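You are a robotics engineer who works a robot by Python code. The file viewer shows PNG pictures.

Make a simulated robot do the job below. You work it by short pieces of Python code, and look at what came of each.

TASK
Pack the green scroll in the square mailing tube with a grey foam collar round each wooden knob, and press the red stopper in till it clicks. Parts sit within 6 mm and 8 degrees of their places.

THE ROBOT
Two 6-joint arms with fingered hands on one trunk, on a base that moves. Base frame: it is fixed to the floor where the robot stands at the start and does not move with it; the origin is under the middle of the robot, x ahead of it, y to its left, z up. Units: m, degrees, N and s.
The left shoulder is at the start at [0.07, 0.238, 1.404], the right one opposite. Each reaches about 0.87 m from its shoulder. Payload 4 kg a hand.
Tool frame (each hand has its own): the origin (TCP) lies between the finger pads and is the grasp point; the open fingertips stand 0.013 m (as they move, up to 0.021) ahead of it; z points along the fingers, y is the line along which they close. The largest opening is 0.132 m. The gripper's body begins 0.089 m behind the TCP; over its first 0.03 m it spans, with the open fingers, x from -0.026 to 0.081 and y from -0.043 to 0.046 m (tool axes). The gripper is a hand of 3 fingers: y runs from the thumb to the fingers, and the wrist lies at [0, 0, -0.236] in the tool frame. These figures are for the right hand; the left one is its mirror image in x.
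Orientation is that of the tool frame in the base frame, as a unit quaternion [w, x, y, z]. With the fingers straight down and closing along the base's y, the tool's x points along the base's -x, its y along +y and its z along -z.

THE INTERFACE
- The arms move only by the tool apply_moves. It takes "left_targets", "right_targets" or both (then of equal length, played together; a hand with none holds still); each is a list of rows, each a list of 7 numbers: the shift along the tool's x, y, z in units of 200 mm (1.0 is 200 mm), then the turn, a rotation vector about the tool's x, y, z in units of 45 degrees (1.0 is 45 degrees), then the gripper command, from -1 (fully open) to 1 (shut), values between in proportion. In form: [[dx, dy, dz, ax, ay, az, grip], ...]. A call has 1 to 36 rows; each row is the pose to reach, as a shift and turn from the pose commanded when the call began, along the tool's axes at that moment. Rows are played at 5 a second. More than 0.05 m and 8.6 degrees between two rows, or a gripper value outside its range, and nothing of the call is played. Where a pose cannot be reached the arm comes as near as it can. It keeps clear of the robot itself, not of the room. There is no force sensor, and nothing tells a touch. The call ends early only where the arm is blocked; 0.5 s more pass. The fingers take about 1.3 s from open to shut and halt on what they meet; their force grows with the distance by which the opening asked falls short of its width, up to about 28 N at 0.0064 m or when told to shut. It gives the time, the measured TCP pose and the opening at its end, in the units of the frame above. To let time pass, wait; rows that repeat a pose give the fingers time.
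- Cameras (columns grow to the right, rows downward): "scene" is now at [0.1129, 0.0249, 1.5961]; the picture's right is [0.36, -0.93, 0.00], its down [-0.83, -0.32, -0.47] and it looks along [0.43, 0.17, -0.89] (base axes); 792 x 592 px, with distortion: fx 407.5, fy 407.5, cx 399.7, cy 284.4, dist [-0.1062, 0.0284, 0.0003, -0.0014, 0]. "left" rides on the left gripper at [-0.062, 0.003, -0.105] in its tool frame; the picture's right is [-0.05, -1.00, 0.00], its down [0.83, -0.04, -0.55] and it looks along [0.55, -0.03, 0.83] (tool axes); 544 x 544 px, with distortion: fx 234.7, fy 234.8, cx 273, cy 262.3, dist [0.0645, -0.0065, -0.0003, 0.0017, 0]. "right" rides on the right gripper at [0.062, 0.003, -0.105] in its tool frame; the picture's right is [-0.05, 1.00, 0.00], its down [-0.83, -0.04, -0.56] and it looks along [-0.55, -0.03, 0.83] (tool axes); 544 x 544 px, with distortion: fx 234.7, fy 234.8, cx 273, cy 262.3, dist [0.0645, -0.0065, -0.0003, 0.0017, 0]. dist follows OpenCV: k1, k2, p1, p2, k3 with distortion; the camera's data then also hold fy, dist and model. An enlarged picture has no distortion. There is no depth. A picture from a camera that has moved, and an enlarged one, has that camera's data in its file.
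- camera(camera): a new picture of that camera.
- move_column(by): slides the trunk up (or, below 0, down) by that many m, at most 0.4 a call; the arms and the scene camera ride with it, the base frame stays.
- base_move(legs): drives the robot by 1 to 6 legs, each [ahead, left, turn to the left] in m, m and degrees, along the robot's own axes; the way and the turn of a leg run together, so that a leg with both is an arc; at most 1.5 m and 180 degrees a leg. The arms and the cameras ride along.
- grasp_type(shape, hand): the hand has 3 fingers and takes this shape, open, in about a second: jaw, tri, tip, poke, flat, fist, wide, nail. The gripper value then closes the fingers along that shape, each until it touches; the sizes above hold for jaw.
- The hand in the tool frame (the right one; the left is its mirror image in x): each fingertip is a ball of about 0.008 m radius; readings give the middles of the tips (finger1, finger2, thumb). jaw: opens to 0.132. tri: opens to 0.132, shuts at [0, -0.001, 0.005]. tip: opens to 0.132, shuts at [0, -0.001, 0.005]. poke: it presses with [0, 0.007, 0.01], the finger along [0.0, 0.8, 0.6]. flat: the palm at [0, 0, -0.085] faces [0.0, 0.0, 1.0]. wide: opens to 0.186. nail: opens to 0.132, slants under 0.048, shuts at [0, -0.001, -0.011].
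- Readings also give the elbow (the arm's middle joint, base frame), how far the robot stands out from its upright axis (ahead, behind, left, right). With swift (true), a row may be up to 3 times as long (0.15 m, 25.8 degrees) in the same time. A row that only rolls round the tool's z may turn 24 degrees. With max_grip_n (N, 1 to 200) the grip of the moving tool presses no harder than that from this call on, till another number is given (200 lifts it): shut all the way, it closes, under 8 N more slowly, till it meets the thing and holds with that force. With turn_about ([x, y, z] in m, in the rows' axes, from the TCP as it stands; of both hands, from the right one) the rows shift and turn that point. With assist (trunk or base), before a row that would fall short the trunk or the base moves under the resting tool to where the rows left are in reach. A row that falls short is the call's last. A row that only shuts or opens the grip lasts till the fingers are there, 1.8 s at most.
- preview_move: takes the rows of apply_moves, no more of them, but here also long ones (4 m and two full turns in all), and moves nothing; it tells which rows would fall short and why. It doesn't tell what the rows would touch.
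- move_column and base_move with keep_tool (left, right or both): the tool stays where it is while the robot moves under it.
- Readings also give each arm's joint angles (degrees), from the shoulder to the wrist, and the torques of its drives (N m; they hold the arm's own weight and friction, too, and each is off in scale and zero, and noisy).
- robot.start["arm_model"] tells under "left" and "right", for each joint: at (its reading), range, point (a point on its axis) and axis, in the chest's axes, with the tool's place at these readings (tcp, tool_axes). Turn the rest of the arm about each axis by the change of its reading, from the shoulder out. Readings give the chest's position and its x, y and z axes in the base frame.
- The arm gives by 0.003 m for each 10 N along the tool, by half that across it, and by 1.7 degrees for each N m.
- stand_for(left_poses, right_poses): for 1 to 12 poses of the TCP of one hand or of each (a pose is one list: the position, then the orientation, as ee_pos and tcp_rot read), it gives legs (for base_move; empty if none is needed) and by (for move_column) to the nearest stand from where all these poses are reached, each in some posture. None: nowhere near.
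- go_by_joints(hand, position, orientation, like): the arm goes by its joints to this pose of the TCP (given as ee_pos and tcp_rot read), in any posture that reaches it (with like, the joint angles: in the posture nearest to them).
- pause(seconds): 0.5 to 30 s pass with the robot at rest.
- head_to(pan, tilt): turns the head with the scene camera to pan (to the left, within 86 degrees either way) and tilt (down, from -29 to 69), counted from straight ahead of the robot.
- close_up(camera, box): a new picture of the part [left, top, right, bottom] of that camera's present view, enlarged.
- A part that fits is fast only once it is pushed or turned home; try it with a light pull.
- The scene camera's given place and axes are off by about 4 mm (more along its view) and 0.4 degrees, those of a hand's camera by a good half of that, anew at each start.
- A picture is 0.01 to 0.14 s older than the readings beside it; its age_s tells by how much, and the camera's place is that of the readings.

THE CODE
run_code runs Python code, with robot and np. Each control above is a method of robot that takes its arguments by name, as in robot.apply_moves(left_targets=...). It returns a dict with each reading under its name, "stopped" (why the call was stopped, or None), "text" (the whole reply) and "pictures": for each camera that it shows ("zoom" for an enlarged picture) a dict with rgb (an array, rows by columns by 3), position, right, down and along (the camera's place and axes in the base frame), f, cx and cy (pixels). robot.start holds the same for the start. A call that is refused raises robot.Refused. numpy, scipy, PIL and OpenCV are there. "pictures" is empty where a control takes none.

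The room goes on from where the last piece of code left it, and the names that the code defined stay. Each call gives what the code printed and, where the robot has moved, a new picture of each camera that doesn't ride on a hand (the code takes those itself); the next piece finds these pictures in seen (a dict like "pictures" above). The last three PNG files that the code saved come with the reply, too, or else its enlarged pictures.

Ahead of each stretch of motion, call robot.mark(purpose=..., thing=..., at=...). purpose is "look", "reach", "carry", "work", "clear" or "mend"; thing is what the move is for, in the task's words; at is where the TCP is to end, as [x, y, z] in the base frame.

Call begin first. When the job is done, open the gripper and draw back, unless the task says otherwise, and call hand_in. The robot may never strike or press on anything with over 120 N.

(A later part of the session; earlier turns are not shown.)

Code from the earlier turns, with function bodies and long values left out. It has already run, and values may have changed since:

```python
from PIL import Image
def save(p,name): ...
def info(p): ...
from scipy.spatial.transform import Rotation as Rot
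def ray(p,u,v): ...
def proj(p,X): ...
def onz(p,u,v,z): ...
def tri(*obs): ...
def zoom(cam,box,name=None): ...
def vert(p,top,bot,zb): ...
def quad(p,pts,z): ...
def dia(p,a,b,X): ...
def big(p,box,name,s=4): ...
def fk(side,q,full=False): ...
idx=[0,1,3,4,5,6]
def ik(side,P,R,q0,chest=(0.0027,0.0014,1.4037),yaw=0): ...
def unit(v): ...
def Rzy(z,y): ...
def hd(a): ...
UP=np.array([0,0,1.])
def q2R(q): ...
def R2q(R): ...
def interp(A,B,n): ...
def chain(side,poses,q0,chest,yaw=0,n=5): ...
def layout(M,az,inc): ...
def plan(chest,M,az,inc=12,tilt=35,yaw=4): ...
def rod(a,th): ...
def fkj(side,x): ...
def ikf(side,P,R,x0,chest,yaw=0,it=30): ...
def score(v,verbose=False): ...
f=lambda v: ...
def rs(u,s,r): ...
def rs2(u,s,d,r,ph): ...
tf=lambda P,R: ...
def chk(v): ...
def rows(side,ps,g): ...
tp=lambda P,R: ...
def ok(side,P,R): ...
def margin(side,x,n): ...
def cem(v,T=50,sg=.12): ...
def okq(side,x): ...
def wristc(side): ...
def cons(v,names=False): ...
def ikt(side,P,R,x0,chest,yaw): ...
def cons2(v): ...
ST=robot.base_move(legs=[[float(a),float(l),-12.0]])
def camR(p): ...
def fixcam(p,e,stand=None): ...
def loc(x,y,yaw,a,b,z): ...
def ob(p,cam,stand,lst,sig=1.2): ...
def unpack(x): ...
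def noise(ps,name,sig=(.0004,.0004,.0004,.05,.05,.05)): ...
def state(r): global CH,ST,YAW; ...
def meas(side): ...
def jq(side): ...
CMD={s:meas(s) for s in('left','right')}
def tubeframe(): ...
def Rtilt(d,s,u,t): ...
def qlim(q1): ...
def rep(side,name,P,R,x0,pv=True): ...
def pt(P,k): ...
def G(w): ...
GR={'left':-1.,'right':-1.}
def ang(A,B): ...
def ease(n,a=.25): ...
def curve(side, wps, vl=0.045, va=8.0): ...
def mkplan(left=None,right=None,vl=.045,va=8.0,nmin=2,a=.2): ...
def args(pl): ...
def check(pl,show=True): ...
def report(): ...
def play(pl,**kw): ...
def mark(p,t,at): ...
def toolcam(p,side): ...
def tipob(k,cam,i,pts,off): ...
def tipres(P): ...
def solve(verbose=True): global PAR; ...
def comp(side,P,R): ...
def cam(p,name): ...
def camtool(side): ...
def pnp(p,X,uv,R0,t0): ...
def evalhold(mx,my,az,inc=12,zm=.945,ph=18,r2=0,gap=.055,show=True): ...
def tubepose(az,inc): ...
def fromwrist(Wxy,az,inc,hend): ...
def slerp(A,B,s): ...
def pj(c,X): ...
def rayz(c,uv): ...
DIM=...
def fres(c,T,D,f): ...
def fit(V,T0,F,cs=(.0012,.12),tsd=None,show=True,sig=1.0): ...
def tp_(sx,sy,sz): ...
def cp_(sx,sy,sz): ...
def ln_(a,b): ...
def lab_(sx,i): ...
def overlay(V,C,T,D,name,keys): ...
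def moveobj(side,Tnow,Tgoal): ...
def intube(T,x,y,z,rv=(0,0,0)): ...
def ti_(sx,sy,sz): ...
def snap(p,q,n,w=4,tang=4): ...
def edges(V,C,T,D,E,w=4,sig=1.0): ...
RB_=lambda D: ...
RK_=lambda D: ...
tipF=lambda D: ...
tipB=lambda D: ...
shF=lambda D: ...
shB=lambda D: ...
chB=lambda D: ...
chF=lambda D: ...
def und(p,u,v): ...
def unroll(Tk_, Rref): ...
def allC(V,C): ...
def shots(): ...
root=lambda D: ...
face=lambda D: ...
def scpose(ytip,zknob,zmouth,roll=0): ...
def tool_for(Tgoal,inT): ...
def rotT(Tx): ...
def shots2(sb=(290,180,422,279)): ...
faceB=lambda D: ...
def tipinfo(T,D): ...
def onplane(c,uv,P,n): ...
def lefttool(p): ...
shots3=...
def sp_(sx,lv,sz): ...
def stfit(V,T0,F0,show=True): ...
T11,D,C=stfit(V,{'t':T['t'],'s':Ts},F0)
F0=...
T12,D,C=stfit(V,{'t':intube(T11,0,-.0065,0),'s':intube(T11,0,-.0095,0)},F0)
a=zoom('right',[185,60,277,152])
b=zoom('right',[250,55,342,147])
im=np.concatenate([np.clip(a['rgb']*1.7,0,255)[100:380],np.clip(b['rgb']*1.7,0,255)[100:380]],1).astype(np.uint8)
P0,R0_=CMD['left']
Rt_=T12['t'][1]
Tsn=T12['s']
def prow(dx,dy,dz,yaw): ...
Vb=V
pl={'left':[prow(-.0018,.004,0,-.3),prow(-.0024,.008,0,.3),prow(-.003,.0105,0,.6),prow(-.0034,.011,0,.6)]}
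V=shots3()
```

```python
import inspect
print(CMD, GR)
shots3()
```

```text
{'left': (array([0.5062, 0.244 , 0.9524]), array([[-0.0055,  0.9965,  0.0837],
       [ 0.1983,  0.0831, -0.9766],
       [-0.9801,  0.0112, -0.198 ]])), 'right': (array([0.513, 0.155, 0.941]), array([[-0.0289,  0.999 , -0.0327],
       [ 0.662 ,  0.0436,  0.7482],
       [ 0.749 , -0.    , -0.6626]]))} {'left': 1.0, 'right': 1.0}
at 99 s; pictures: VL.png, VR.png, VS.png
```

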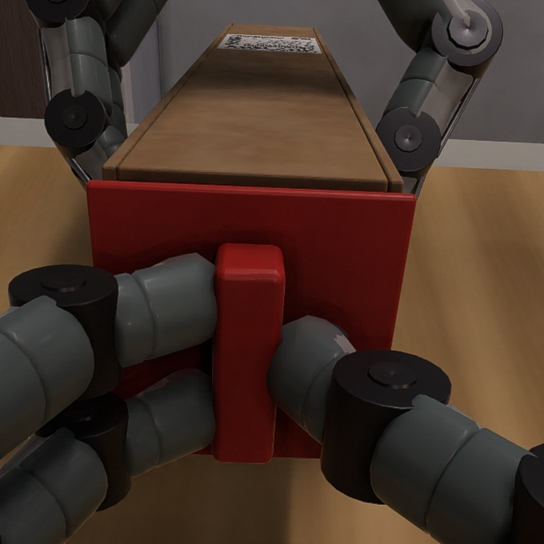

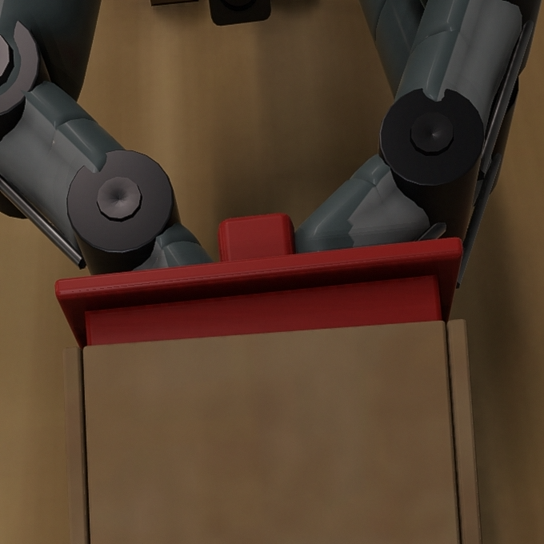

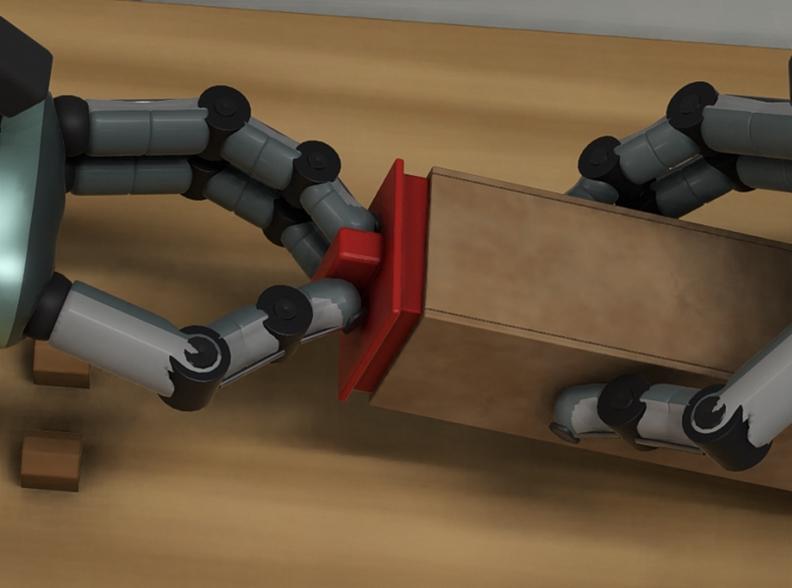

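```python
zoom('right',[185,60,265,140],'a1');zoom('right',[270,55,350,135],'a2');zoom('scene',[430,215,485,275],'a3')
r=robot.preview_move(left_targets=[[0,0,0,0,0,0,1]])
print(ST.keys() if hasattr(ST,'keys') else ST)
print(Rt_, P0, Tsn)
```

```text
dict_keys(['stopped', 'text', 't', 'left_ee_pos', 'left_tcp_rot', 'left_grip_width', 'left_shape', 'left_fingertips', 'left_joint angles', 'left_joint torques', 'left_elbow', 'right_ee_pos', 'right_tcp_rot', 'right_grip_width', 'right_shape', 'right_fingertips', 'right_joint angles', 'right_joint torques', 'right_elbow', "left joints allow a turn about the tool's z of", 'trunk travel left (down, up)', 'robot x, y, heading', 'stands out', 'chest position', 'chest axes', 'head pan, tilt', 'pictures'])
[[ 0.999  -0.0391  0.0197]
 [ 0.0423  0.9781 -0.2038]
 [-0.0113  0.2044  0.9788]] [0.5103 0.2334 0.9501] (array([0.5107, 0.2082, 0.945 ]), array([[ 0.9975, -0.0689,  0.0177],
       [ 0.0711,  0.977 , -0.2009],
       [-0.0034,  0.2017,  0.9794]]))
at 99 s; pictures: scene, a1.png, a2.png, a3.png
```

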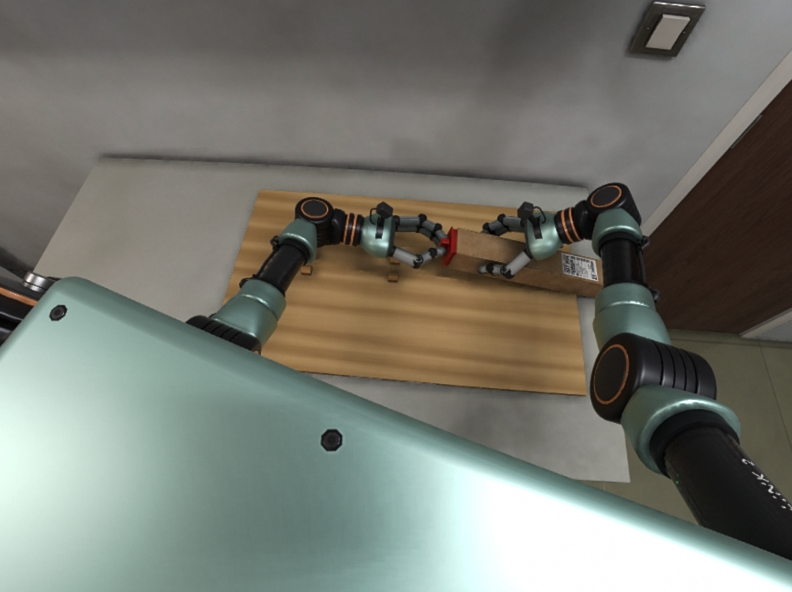

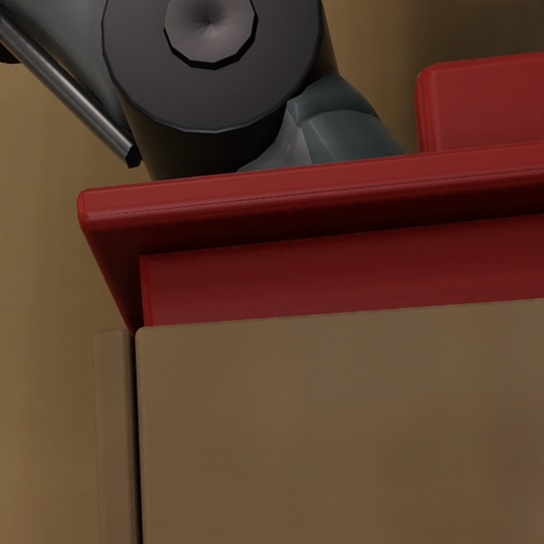

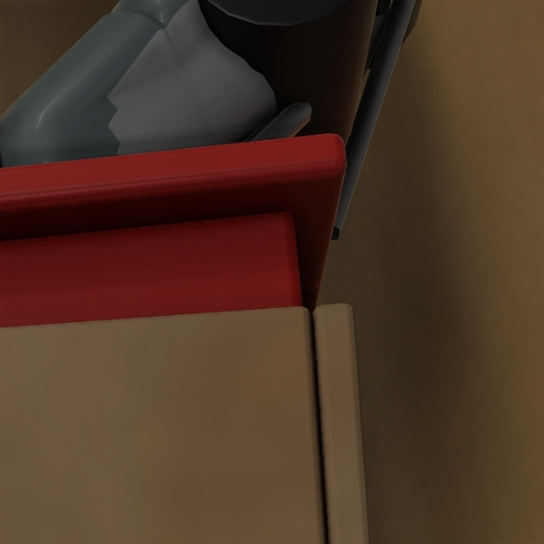

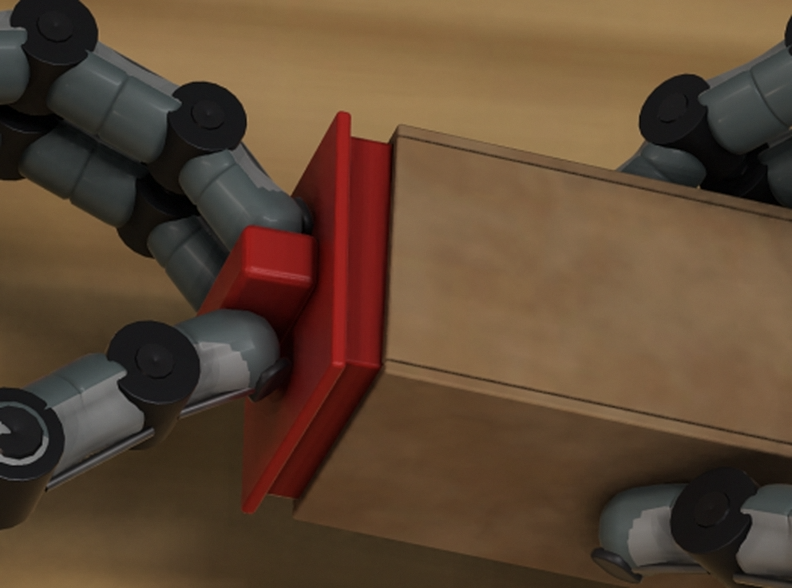

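```python
rows=[prow(-.0034,.009,0,.5),prow(-.0032,.006,0,.3),prow(-.003,.003,0,.1),prow(-.0026,0.0,0,-.1),prow(-.002,-.003,0,-.3)]
mark('work','red stopper',rows[-1][0])
r=play({'left':rows})
print(r['left_joint torques'],r['right_joint torques'])
V13=shots3()
```

```text
Traceback (most recent call last):
  File "code107", line 3, in <module>
    r=play({'left':rows})
  File "code32", line 43, in play
    r=robot.apply_moves(**args(pl),**kw); state(r)
                          ~~~~^^^^
  File "code32", line 27, in args
    def args(pl): return {s+'_targets':rows(s,[(p,r) for p,r,g in pl[s]],[g for p,r,g in pl[s]]) for s in pl}
                                       ~~~~^^^^^^^^^^^^^^^^^^^^^^^^^^^^^^^^^^^^^^^^^^^^^^^^^^^^^
TypeError: 'list' object is not callable
at 99 s; pictures: none, as the robot has not moved
```

```python
import linecache
prs=rows
def rows(side,ps,g):
    P0,R0_=CMD[side]; out=[]
    gs=g if hasattr(g,'__len__') else [g]*len(ps)
    for (P,R),gg in zip(ps,gs):
        out.append([float(x) for x in list(R0_.T@(np.array(P)-P0)/.2)+list(np.degrees(Rot.from_matrix(R0_.T@R).as_rotvec())/45)+[gg]])
    return out
print(np.round(args({'left':prs})['left_targets'],4))
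mark('work','red stopper',prs[-1][0])
r=play({'left':prs})
print(r['left_joint torques'],r['right_joint torques'])
V13=shots3()
```

```text
[[ 0.0001 -0.0002  0.01    0.0022 -0.     -0.      1.    ]
 [ 0.0002  0.0006  0.0251  0.0067 -0.0001 -0.      1.    ]
 [ 0.0003  0.0013  0.0401  0.0111 -0.0002 -0.0001  1.    ]
 [ 0.0004  0.0031  0.0552  0.0156 -0.0002 -0.0001  1.    ]
 [ 0.0006  0.0059  0.0704  0.02   -0.0003 -0.0001  1.    ]]
left at [0.5061 0.2357 0.9512] err mm [-2.4  5.3  1.7] deg [ 0.35 -0.13  0.37] w 0.0095 q [ 12.6   9.8  63.7  90.9 -75.6 -11.8]
right at [0.5136 0.1488 0.9395] err mm [ 0.6 -6.2 -1.5] deg [-0.49  0.27 -0.15] w 0.0507 q [ 40.5  -8.1  39.2  41.2 -89.3 -12.6]
t 100.6 chest [-0.0342  0.2504  1.4045] stopped None
["left joints allow a turn about the tool's z of: [160.0, -180.0]"]
[10.56, -4.91, 0.78, 5.2, 0.72, -0.77, 0.06] [15.45, -12.92, -0.3, 5.98, 3.6, -0.54, 0.07]
at 101 s; pictures: scene, VL.png, VR.png, VS.png
```

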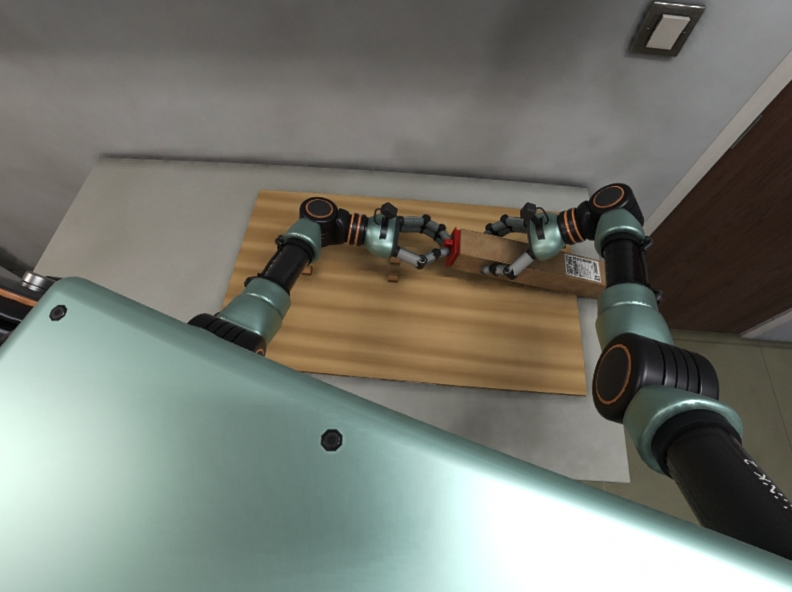

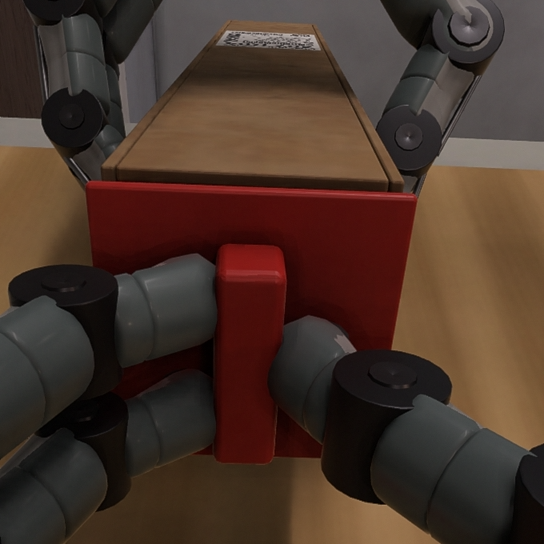

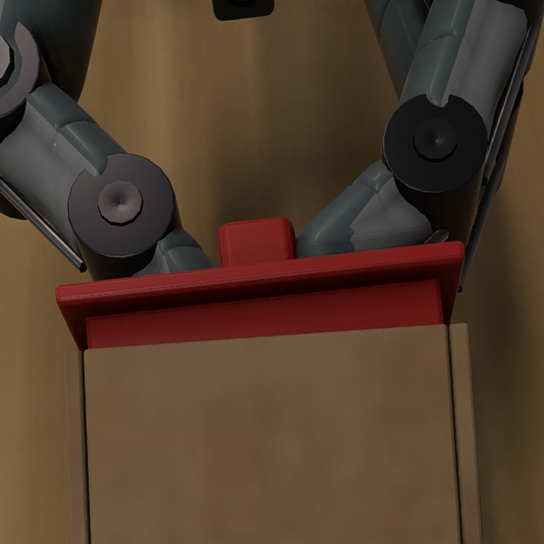

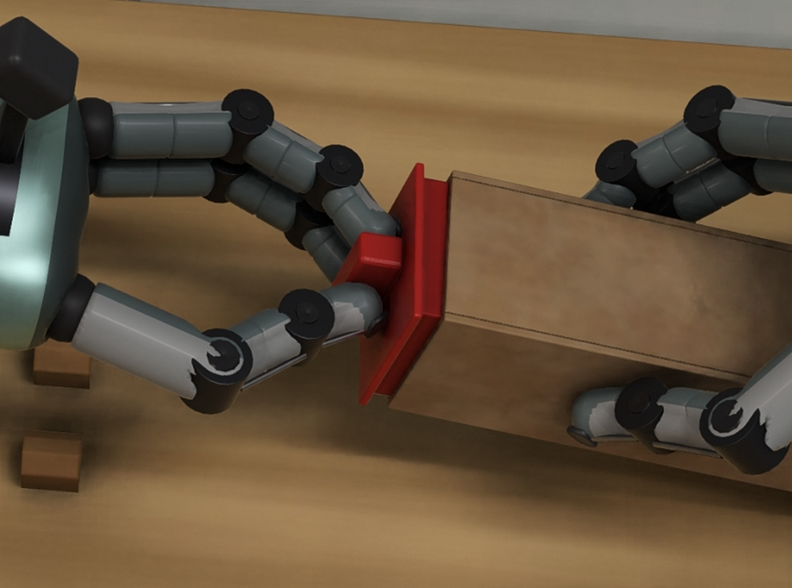

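```python
V=V13
F0=[('pt','L','t',tp_(1,0,1),(104,163),2.5),('pt','L','t',tp_(-1,0,1),(402,177),2.5),('pt','R','t',tp_(-1,0,1),(65,351),2),('pt','R','t',tp_(1,0,1),(469,323),2),('pt','S','t',tp_(1,0,1),(452,171),2),('pt','S','t',tp_(-1,0,1),(442,319),2),('pt','S','t',tp_(-1,0,-1),(389,408),2),
 ('pt','L','s',sp_(1,4,1),(87,182),3),('pt','L','s',sp_(-1,4,1),(417,196),3),('pt','R','s',sp_(-1,4,1),(55,286),2),('pt','R','s',sp_(1,4,1),(464,241),2),('pt','R','s',sp_(-1,2,1),(86,317),2),('pt','R','s',sp_(1,2,1),(440,279),2),('pt','S','s',sp_(1,4,1),(417,163),1.5),('pt','S','s',sp_(-1,4,-1),(359,403),1.5),('pt','S','s',sp_(-1,4,1),(413,311),2)]
T13,D,C=stfit(V,{'t':T12['t'],'s':T12['s']},F0)
print(DIM)
zoom('scene',[438,235,468,270],'b3'); zoom('left',[205,160,355,200],'b1')
```

```text
rms 1.17 bad [('L', 't', (104, 163), [-4.1, 3.2]), ('L', 't', (402, 177), [2.8, 4.8]), ('L', 's', (87, 182), [-2.3, 1.9]), ('R', 's', (55, 286), [2.3, -1.1]), ('S', 's', (413, 311), [1.4, 3.8])]
{'TW': 56.83, 'SF': 57.52, 'SP': 51.3, 'HF': 2.68} {'L': array([-0.12,  1.69, -2.87,  0.03, -0.17, -0.08]), 'R': array([-0.17,  1.48, -0.74, -0.04, -0.05,  0.08]), 'S': array([0.81, 0.2 , 0.55, 0.  , 0.05, 0.15])}
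tube [0.5088 0.2104 0.9455] az 92.55 inc 11.44 roll -0.29
s in tube frame (side,out,up mm; deg) [ 0.22 -3.79 -0.31  0.15  0.18  2.52] +- [0.15 0.37 0.21 0.36 0.35 0.23]
{'TW': 0.0569, 'TL': 0.3707, 'CS': 0.05, 'CT': 0.024, 'RH': 0.0107, 'RB': 0.0189, 'RK': 0.0099, 'LS': 0.3514, 'LK': 0.0236, 'SF': 0.0574, 'SP': 0.0512, 'HP': 0.012, 'HF': 0.0025, 'WT': 0.0023, 'CH': 0.003, 'CR': 0.0024, 'CP': 0.003, 'CQ': 0.003}
at 101 s; pictures: b3.png, b1.png
```

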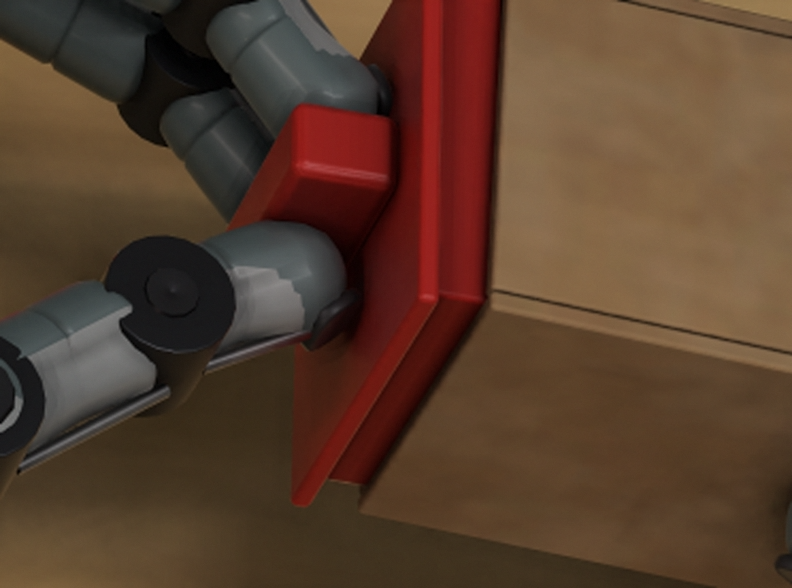

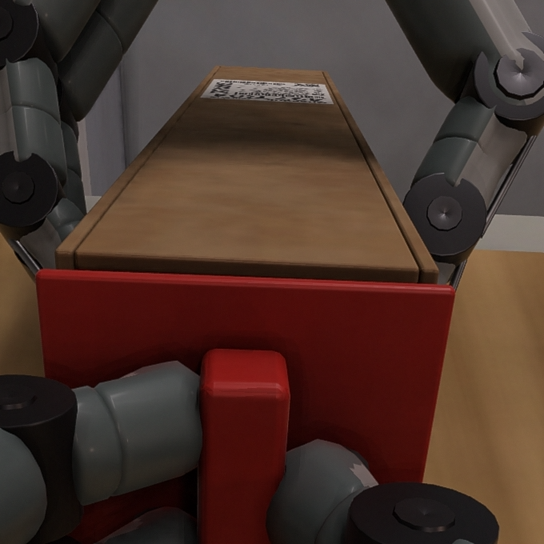

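```python
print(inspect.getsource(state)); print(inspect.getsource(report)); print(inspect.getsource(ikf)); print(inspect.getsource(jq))
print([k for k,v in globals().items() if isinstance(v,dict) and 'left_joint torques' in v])
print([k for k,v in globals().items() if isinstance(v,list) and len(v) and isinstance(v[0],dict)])
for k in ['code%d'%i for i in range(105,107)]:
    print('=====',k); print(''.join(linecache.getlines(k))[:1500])
for nm in('T10','T11','T12','T13'):
    T_=globals()[nm]; Rr_=T_['t'][1].T@T_['s'][1]
    print(nm,np.round(T_['t'][1].T@(T_['s'][0]-T_['t'][0])*1000,2),np.round(np.degrees(Rot.from_matrix(Rr_).as_rotvec()),2),np.round(T_['t'][0],4))
```

```text
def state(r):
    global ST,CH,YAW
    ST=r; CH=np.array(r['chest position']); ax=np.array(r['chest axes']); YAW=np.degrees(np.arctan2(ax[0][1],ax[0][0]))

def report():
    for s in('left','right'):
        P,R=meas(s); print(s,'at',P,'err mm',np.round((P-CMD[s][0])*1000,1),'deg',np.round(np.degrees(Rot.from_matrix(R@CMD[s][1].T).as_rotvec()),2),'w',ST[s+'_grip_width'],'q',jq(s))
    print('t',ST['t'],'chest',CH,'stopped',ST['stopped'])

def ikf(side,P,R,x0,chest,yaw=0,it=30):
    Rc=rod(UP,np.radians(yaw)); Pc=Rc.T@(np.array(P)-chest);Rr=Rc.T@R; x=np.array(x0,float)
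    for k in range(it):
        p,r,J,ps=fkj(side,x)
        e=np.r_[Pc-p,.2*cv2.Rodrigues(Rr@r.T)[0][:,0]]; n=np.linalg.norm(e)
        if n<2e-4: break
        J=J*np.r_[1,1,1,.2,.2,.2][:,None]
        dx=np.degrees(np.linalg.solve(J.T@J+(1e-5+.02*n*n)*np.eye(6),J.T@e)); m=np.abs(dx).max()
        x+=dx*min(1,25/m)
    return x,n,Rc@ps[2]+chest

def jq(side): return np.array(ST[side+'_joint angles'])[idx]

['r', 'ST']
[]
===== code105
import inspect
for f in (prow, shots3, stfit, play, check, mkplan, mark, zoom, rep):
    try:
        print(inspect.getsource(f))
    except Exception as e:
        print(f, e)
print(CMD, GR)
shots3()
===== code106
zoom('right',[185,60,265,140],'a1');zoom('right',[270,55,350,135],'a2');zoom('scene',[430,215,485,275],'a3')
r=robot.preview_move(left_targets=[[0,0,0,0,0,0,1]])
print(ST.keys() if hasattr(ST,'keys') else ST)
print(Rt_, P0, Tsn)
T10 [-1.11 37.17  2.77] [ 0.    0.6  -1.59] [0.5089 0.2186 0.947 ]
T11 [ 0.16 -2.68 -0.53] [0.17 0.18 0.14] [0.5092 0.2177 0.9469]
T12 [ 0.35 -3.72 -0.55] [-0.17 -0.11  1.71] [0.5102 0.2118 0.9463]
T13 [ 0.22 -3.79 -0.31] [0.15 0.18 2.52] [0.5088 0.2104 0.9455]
at 101 s; pictures: none, as the robot has not moved
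```

```python
Rc=rod(UP,np.radians(YAW)); print(idx)
ctr=T13['t'][0]; Rt3=T13['t'][1]
JJ={}
for s in('left','right'):
    x=jq(s); p,r_,J,ps=fkj(s,x); Pm,Rm=meas(s)
    Jw=np.vstack([Rc@J[:3],Rc@J[3:]])
    e=np.r_[Pm-CMD[s][0],Rot.from_matrix(Rm@CMD[s][1].T).as_rotvec()]
    dq=np.linalg.solve(Jw,e)
    # wrench at the mouth in tube axes -> joint torque
    d=ctr-Pm; Sk=np.array([[0,-d[2],d[1]],[d[2],0,-d[0]],[-d[1],d[0],0]])
    W=np.block([[Rt3,np.zeros((3,3))],[Sk@Rt3,Rt3]])
    A=Jw.T@W; JJ[s]=(Jw,A,dq,W)
    print(s,'dq mrad',np.round(dq*1000,1)); print(np.round(A,3)); print('tau',np.array(ST[s+'_joint torques'])[idx])
```

```text
[0, 1, 3, 4, 5, 6]
left dq mrad [-21.   11.7  35.5   3.6   6.2  15.1]
[[ 0.439 -0.019  0.488 -0.252 -0.949  0.19 ]
 [ 0.174  0.48  -0.258  0.943 -0.197  0.269]
 [ 0.096 -0.011  0.37  -0.212 -0.977  0.026]
 [ 0.048  0.     0.249 -0.959  0.213  0.185]
 [ 0.257  0.01  -0.05   0.19   0.001  0.982]
 [-0.    -0.    -0.001 -0.037  0.999  0.006]]
tau [10.56 -4.91  5.2   0.72 -0.77  0.06]
right dq mrad [  7.8   8.4 -12.   -2.2  -0.2  -1.6]
[[ 0.44  -0.019  0.487 -0.252 -0.949  0.19 ]
 [ 0.033 -0.717 -0.097 -0.731  0.058 -0.68 ]
 [ 0.251 -0.016  0.274 -0.16  -0.983  0.088]
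 [ 0.061  0.191  0.198  0.976 -0.171 -0.135]
 [ 0.272 -0.042 -0.045 -0.218 -0.782 -0.584]
 [ 0.046  0.002  0.002  0.006  0.597 -0.802]]
tau [ 15.45 -12.92   5.98   3.6   -0.54   0.07]
at 101 s; pictures: none, as the robot has not moved
```

```python
prs=[prow(-.0012,-.004,0,-.8),prow(-.0004,-.006,0,-1.3),prow(0.0,-.009,0,-1.5),prow(0.0,-.012,0,-1.5),prow(0.0,-.014,0,-1.5)]
mark('work','red stopper',prs[-1][0])
r=play({'left':prs})
print(r['left_joint torques'],r['right_joint torques'],r['left_fingertips'],r['right_fingertips'])
V14=shots3()
```

```text
left at [0.5098 0.2287 0.9494] err mm [-1.7  9.   2.2] deg [ 0.24 -0.06  0.66] w 0.0101 q [ 14.5   9.   60.8  90.1 -76.6 -12.7]
right at [0.5138 0.1426 0.9374] err mm [  0.8 -12.4  -3.6] deg [-0.89  0.41 -0.89] w 0.0508 q [ 40.3  -7.7  39.5  41.1 -89.1 -12.3]
t 102.0 chest [-0.0341  0.2503  1.4045] stopped None
["left joints allow a turn about the tool's z of: [160.0, -180.0]"]
[11.09, -9.19, 0.86, 4.72, 0.41, -0.37, 0.16] [15.84, -20.11, -0.34, 5.8, 5.4, -1.62, -0.08] [[-0.0125, 0.0104, 0.0039], [0.0119, 0.0109, 0.0037], [0.0006, -0.0105, 0.0029]] [[0.0122, 0.0316, 0.0057], [-0.0122, 0.0315, 0.0049], [0.0005, -0.0354, 0.0037]]
at 102 s; pictures: scene, VL.png, VR.png, VS.png
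```

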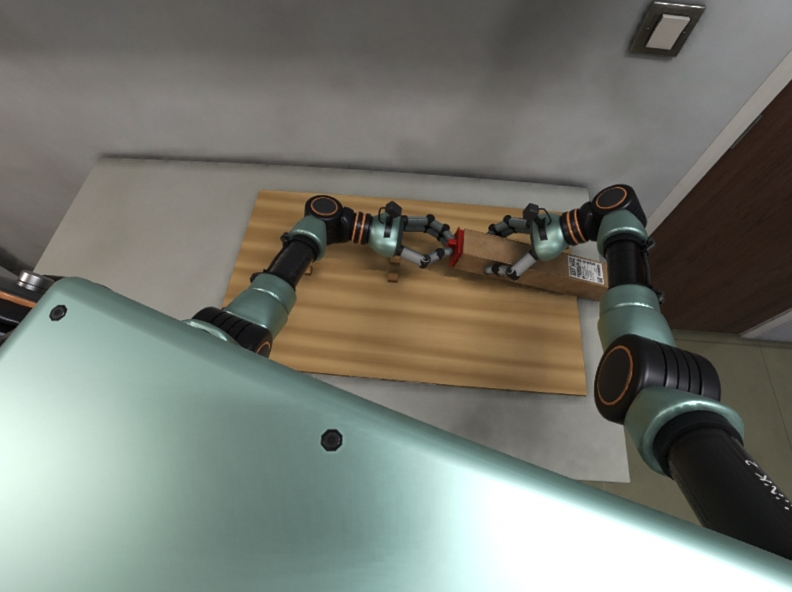

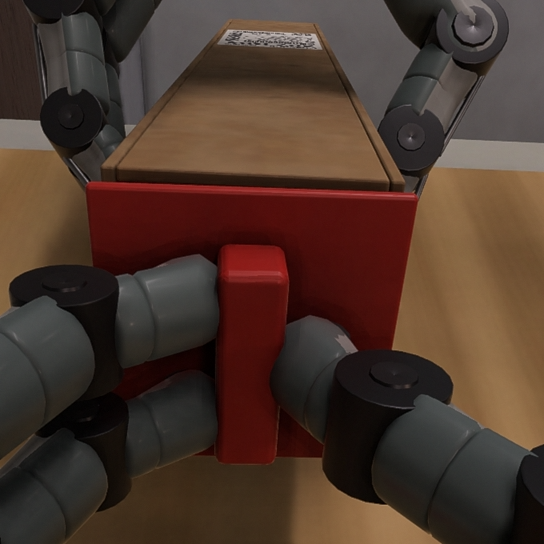

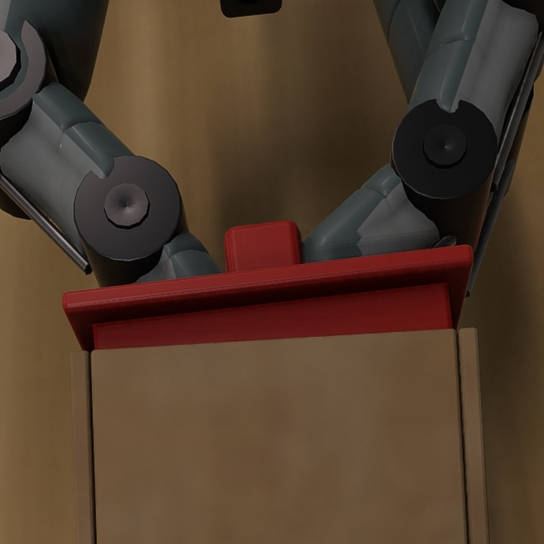

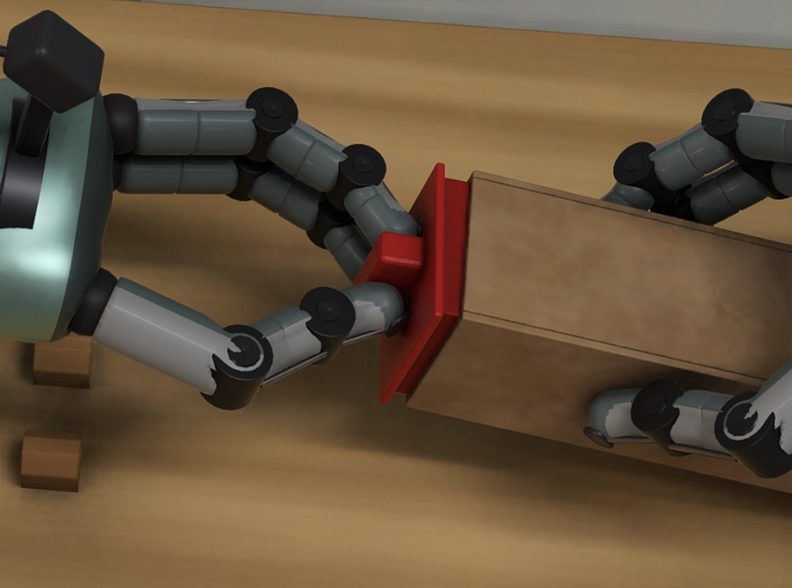

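```python
import os
print(sorted([(round(os.path.getmtime(f)%100000),f) for f in os.listdir('.') if f.endswith('.png')])[-25:])
def gam(a,g=1.6): return np.clip(a.astype(float)*g,0,255).astype(np.uint8)
Z={'Ra':zoom('right',[183,62,274,153]),'Rb':zoom('right',[262,55,353,146]),'La':zoom('left',[200,135,291,226]),'Lb':zoom('left',[262,135,353,226]),'S':zoom('scene',[400,200,532,299])}
Image.fromarray(np.concatenate([gam(Z['Ra']['rgb'])[100:400],gam(Z['Rb']['rgb'])[100:400]],1)).resize((1904,525),Image.BICUBIC).save('c1.png')
Image.fromarray(np.concatenate([gam(Z['La']['rgb'])[100:400],gam(Z['Lb']['rgb'])[100:400]],1)).resize((1904,525),Image.BICUBIC).save('c2.png')
Image.fromarray(gam(Z['S']['rgb'])[140:430,270:420]).resize((750,1450),Image.BICUBIC).save('c3.png')
```

```text
[(40822, 'W3m.png'), (40840, 'cor.png'), (40909, 'ft.png'), (40984, 'R4.png'), (41300, 'c.png'), (41330, 'R.png'), (42332, 'VR2.png'), (42344, 'cmp.png'), (42374, 'L.png'), (42414, 'a.png'), (42557, 'o2.png'), (42607, 'VL3.png'), (42659, 'VL2.png'), (42662, 'VS2.png'), (43130, 'o1.png'), (43280, 'b.png'), (43281, 'b2.png'), (43457, 'a1.png'), (43459, 'a2.png'), (43462, 'a3.png'), (43555, 'b3.png'), (43558, 'b1.png'), (43664, 'VL.png'), (43667, 'VR.png'), (43670, 'VS.png')]
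at 102 s; pictures: c1.png, c2.png, c3.png
```

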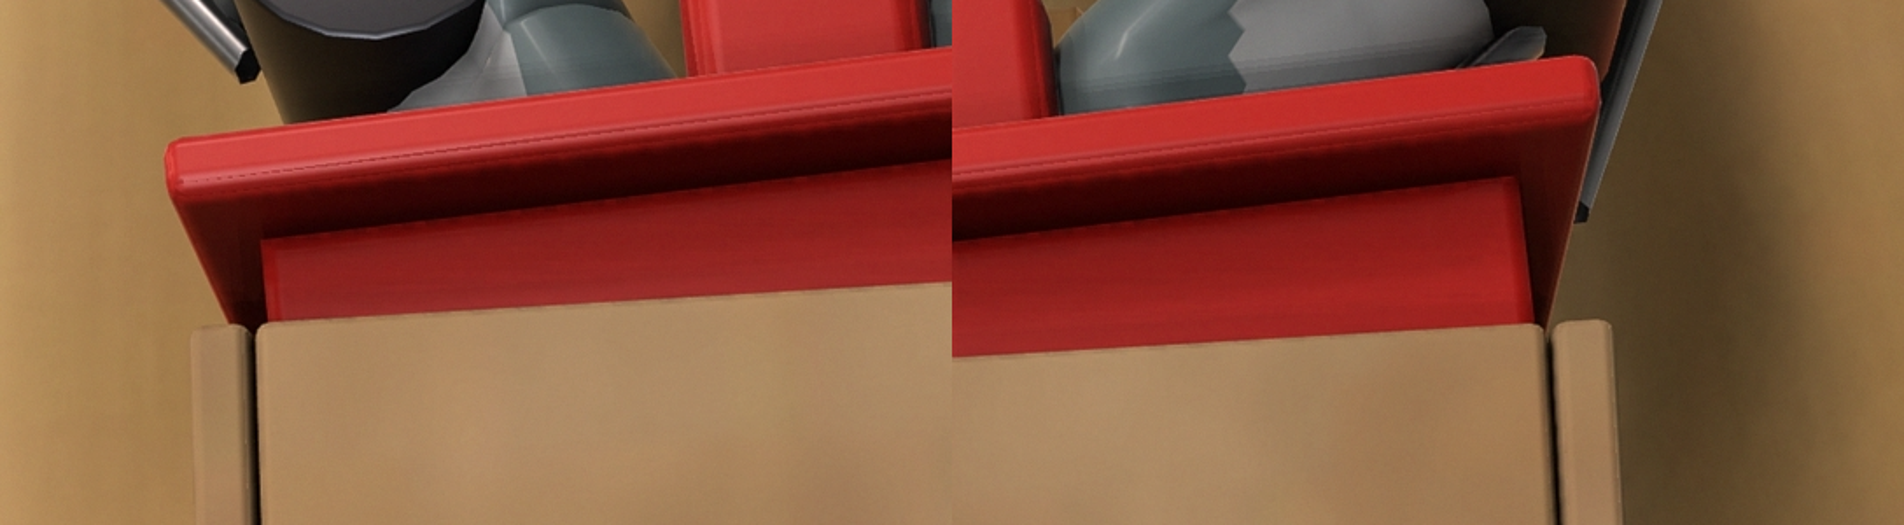

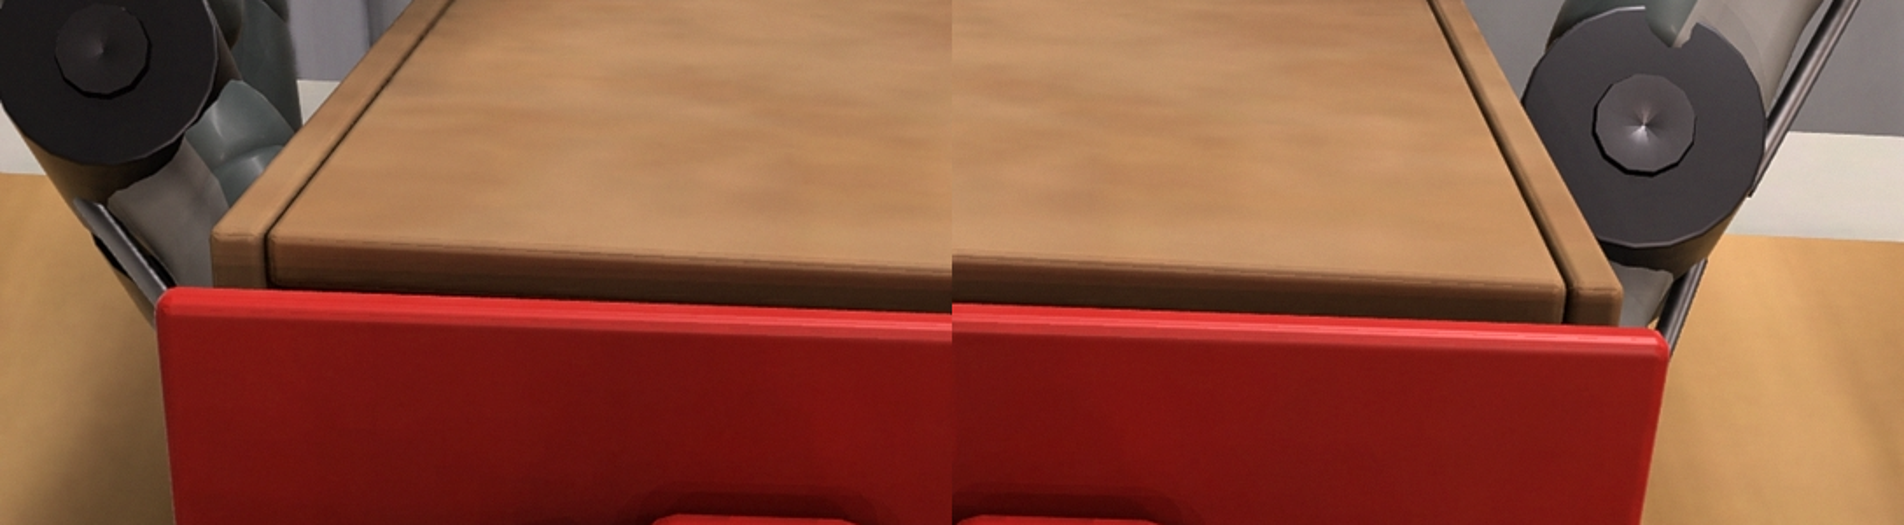

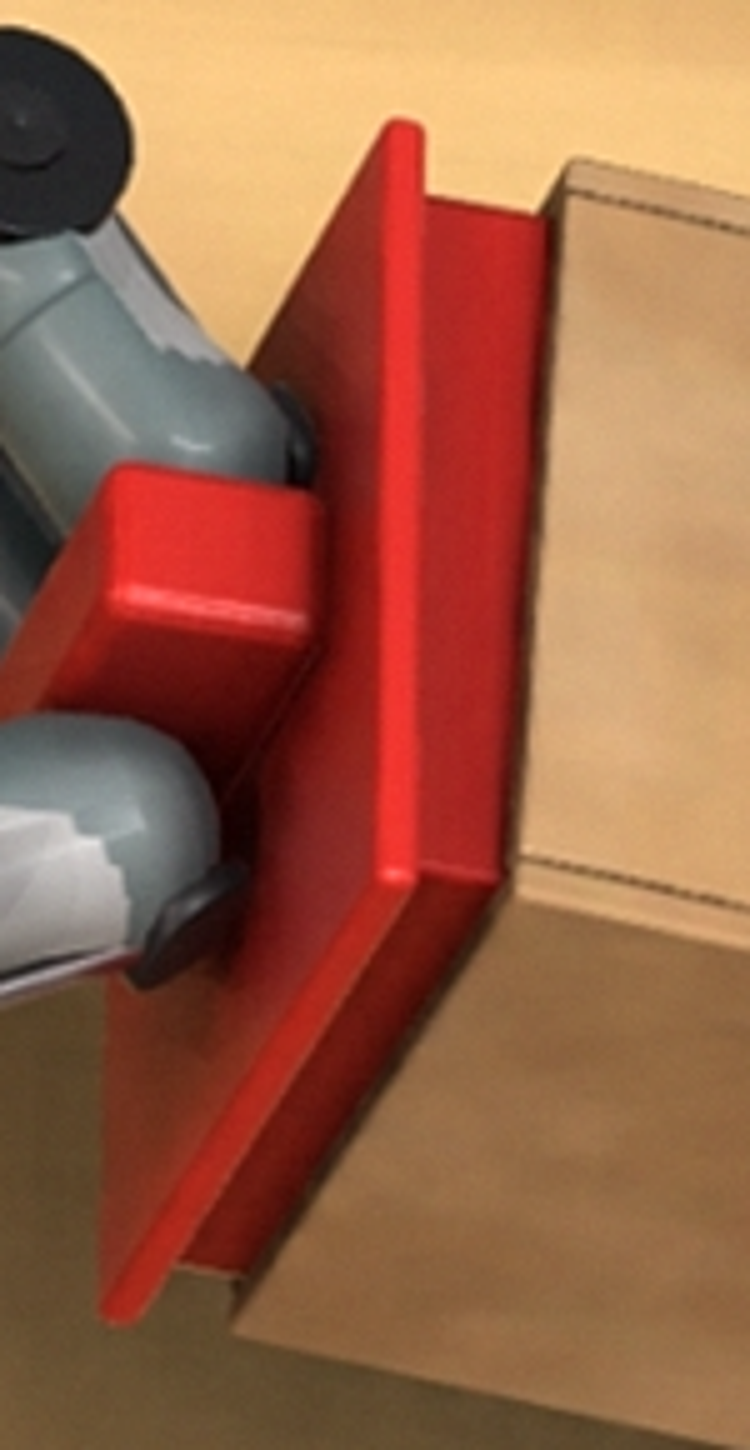

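```python
from scipy.ndimage import map_coordinates, gaussian_filter
def edgeline(p,a,b,ch,sign,w=5,n=60):
    im=gaussian_filter((p['rgb'].astype(float)@np.array(ch)),.7); a=np.array(a,float); b=np.array(b,float); d=(b-a)/np.linalg.norm(b-a); nn=np.array([-d[1],d[0]]); pts=[]
    ss=np.arange(-w,w+.01,.25)
    for t in np.linspace(0,1,n):
        c=a+(b-a)*t; pr=np.mean([map_coordinates(im,[c[1]+nn[1]*ss+k*d[1],c[0]+nn[0]*ss+k*d[0]],order=1) for k in(-1,0,1)],0)
        g=sign*np.gradient(pr); i=g.argmax(); lo,hi=max(0,i-5),min(len(ss),i+6); ww=np.clip(g[lo:hi]-.3*g[i],0,None); pts.append(c+nn*(ww@ss[lo:hi])/ww.sum())
    pts=np.array(pts); keep=np.ones(len(pts),bool)
    for k in range(4):
        m=pts[keep].mean(0); u=np.linalg.svd(pts[keep]-m)[2]; res=(pts-m)@u[1]; keep=np.abs(res)<max(.15,2*res[keep].std())
    return m,u[0],res[keep].std(),keep.sum()
def rayp(p,uv): return np.array(p['along'])+np.array(p['right'])*(uv[0]-p['cx'])/p['f']+np.array(p['down'])*(uv[1]-p['cy'])/p['f']
def plane(p,L):
    n=np.cross(rayp(p,L[0]-100*L[1]),rayp(p,L[0]+100*L[1])); return n/np.linalg.norm(n)
def relang(V,Lt,Ls,Rt,Rs,St=None,Ss=None):
    lt=edgeline(V['L'],*Lt,(.3,.4,.3),-1,w=4); ls=edgeline(V['L'],*Ls,(1,-1,0),1,w=4)
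    rt=edgeline(V['R'],*Rt,(0,1,0),1); rs=edgeline(V['R'],*Rs,(1,-1.2,0),1)
    print([(np.round(x[0],1),round(np.degrees(np.arctan(x[1][1]/x[1][0])),2),round(x[2],2),x[3]) for x in(lt,ls,rt,rs)])
    dt=np.cross(plane(V['L'],lt),plane(V['R'],rt)); ds=np.cross(plane(V['L'],ls),plane(V['R'],rs)); dt/=np.linalg.norm(dt)*np.sign(dt[0]); ds/=np.linalg.norm(ds)*np.sign(ds[0])
    a=Rt3.T@dt; b=Rt3.T@ds; print('tube yaw %.2f roll %.2f | stopper rel yaw %.2f roll(about out axis) %.2f'%(np.degrees(a[1]),-np.degrees(a[2]),np.degrees(b[1]-a[1]),-np.degrees(b[2]-a[2])))
    return lt,ls,rt,rs
o=relang(V14,((125,166),(385,178)),((100,182),(405,193)),((100,349),(450,330)),((80,291),(460,246)))
o=relang(V13,((125,165),(385,177)),((100,182),(405,194)),((95,349),(440,325)),((70,284),(450,242)))
o=relang(Vb,((125,166),(385,178)),((100,183),(405,196)),((95,347),(440,325)),((75,279),(450,243)))
```

```text
[(array([252.1, 174. ]), np.float64(2.54), np.float64(0.46), np.int64(56)), (array([251.7, 186.5]), np.float64(2.02), np.float64(0.13), np.int64(55)), (array([275. , 338.8]), np.float64(-3.41), np.float64(0.06), np.int64(60)), (array([271.1, 267.1]), np.float64(-6.75), np.float64(0.13), np.int64(50))]
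tube yaw -0.76 roll 0.38 | stopper rel yaw 3.08 roll(about out axis) -0.32
[(array([256.5, 173.8]), np.float64(2.54), np.float64(0.33), np.int64(59)), (array([254.9, 186.5]), np.float64(2.24), np.float64(0.14), np.int64(59)), (array([268.3, 335.9]), np.float64(-4.02), np.float64(0.06), np.int64(57)), (array([266.9, 261.7]), np.float64(-6.37), np.float64(0.14), np.int64(51))]
tube yaw 0.56 roll 0.34 | stopper rel yaw 2.10 roll(about out axis) -0.27
[(array([254.5, 172.5]), np.float64(2.38), np.float64(0.54), np.int64(54)), (array([260.9, 186.6]), np.float64(2.36), np.float64(0.07), np.int64(56)), (array([272.6, 335. ]), np.float64(-3.72), np.float64(0.06), np.int64(57)), (array([265.1, 261.2]), np.float64(-5.65), np.float64(0.14), np.int64(47))]
tube yaw 0.07 roll 0.44 | stopper rel yaw 1.57 roll(about out axis) -0.40
at 102 s; pictures: none, as the robot has not moved
```

```python
def sharp(p,a,b,ch,w=6):
    im=p['rgb'].astype(float)@np.array(ch); xs=np.arange(a[0],b[0]); ss=np.arange(-w,w+.01,.25); best=[]
    sl0=np.degrees(np.arctan((b[1]-a[1])/(b[0]-a[0]))); xm=(a[0]+b[0])/2; ym=(a[1]+b[1])/2
    A=np.arange(sl0-1,sl0+1,.02)
    for an in A:
        yy=ym+(xs-xm)*np.tan(np.radians(an)); pr=map_coordinates(im,[yy[:,None]+ss[None],xs[:,None]+0*ss[None]],order=3).mean(0); g=np.diff(pr); best.append((g**2*np.hanning(len(g))).sum())
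    return A[np.argmax(best)]
for nm,V_,y0 in(('14',V14,0),('13',V13,-.3),('b',Vb,-1)):
    print(nm,'rim',[round(sharp(V_['L'],(a,168+y0+(a-125)*.045),(b,168+y0+(b-125)*.045),(.3,.4,.3)),2) for a,b in((125,385),(125,300),(210,385))],'flange',[round(sharp(V_['L'],(100,181),(405,192),ch,w=4),2) for ch in((1,-1,0),(0,1,0))])
Image.fromarray(gam(V14['L']['rgb'])[150:215,80:430]).resize((1900,900),Image.BICUBIC).save('c1.png')
```

```text
14 rim [np.float64(2.82), np.float64(2.8), np.float64(2.84)] flange [np.float64(2.01), np.float64(2.01)]
13 rim [np.float64(2.74), np.float64(2.74), np.float64(2.76)] flange [np.float64(2.23), np.float64(2.25)]
b rim [np.float64(2.76), np.float64(2.76), np.float64(2.76)] flange [np.float64(2.31), np.float64(2.31)]
at 102 s; pictures: c1.png
```

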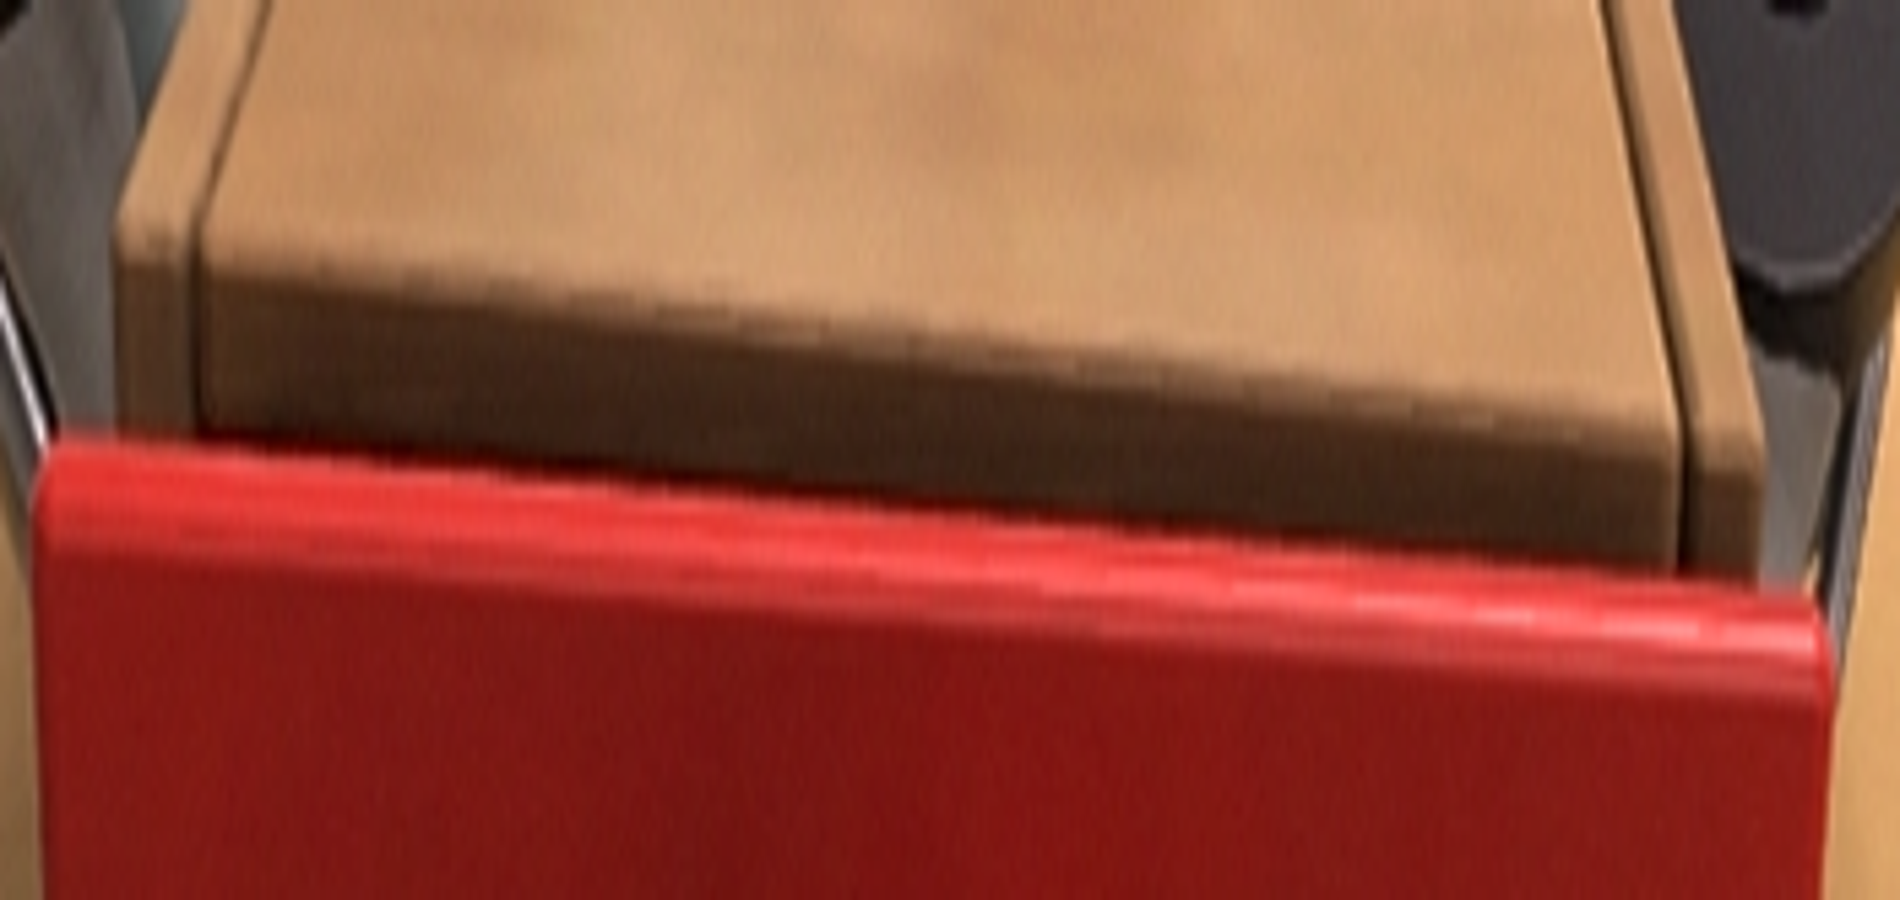

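View /tmp/VL3.png

```text
The path /tmp/VL3.png does not exist. Please provide a valid path.
```

```python
print(os.getcwd())
fs=['L.png','VL3.png','VL2.png','VS2.png','a.png','o1.png']
ims=[Image.open(f).convert('RGB') for f in fs]; print([i.size for i in ims])
W=Image.new('RGB',(1900,1260))
for k,i in enumerate(ims):
    i=i.copy(); i.thumbnail((630,630)); W.paste(i,((k%3)*632,(k//3)*630))
W.save('c1.png')
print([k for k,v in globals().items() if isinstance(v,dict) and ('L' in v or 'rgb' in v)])
```

```text
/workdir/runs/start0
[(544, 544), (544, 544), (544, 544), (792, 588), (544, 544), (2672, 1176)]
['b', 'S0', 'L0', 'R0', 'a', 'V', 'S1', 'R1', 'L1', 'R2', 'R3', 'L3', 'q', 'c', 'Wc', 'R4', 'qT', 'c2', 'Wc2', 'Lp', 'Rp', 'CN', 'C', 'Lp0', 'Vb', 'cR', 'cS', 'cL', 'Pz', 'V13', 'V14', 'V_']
at 102 s; pictures: c1.png
```

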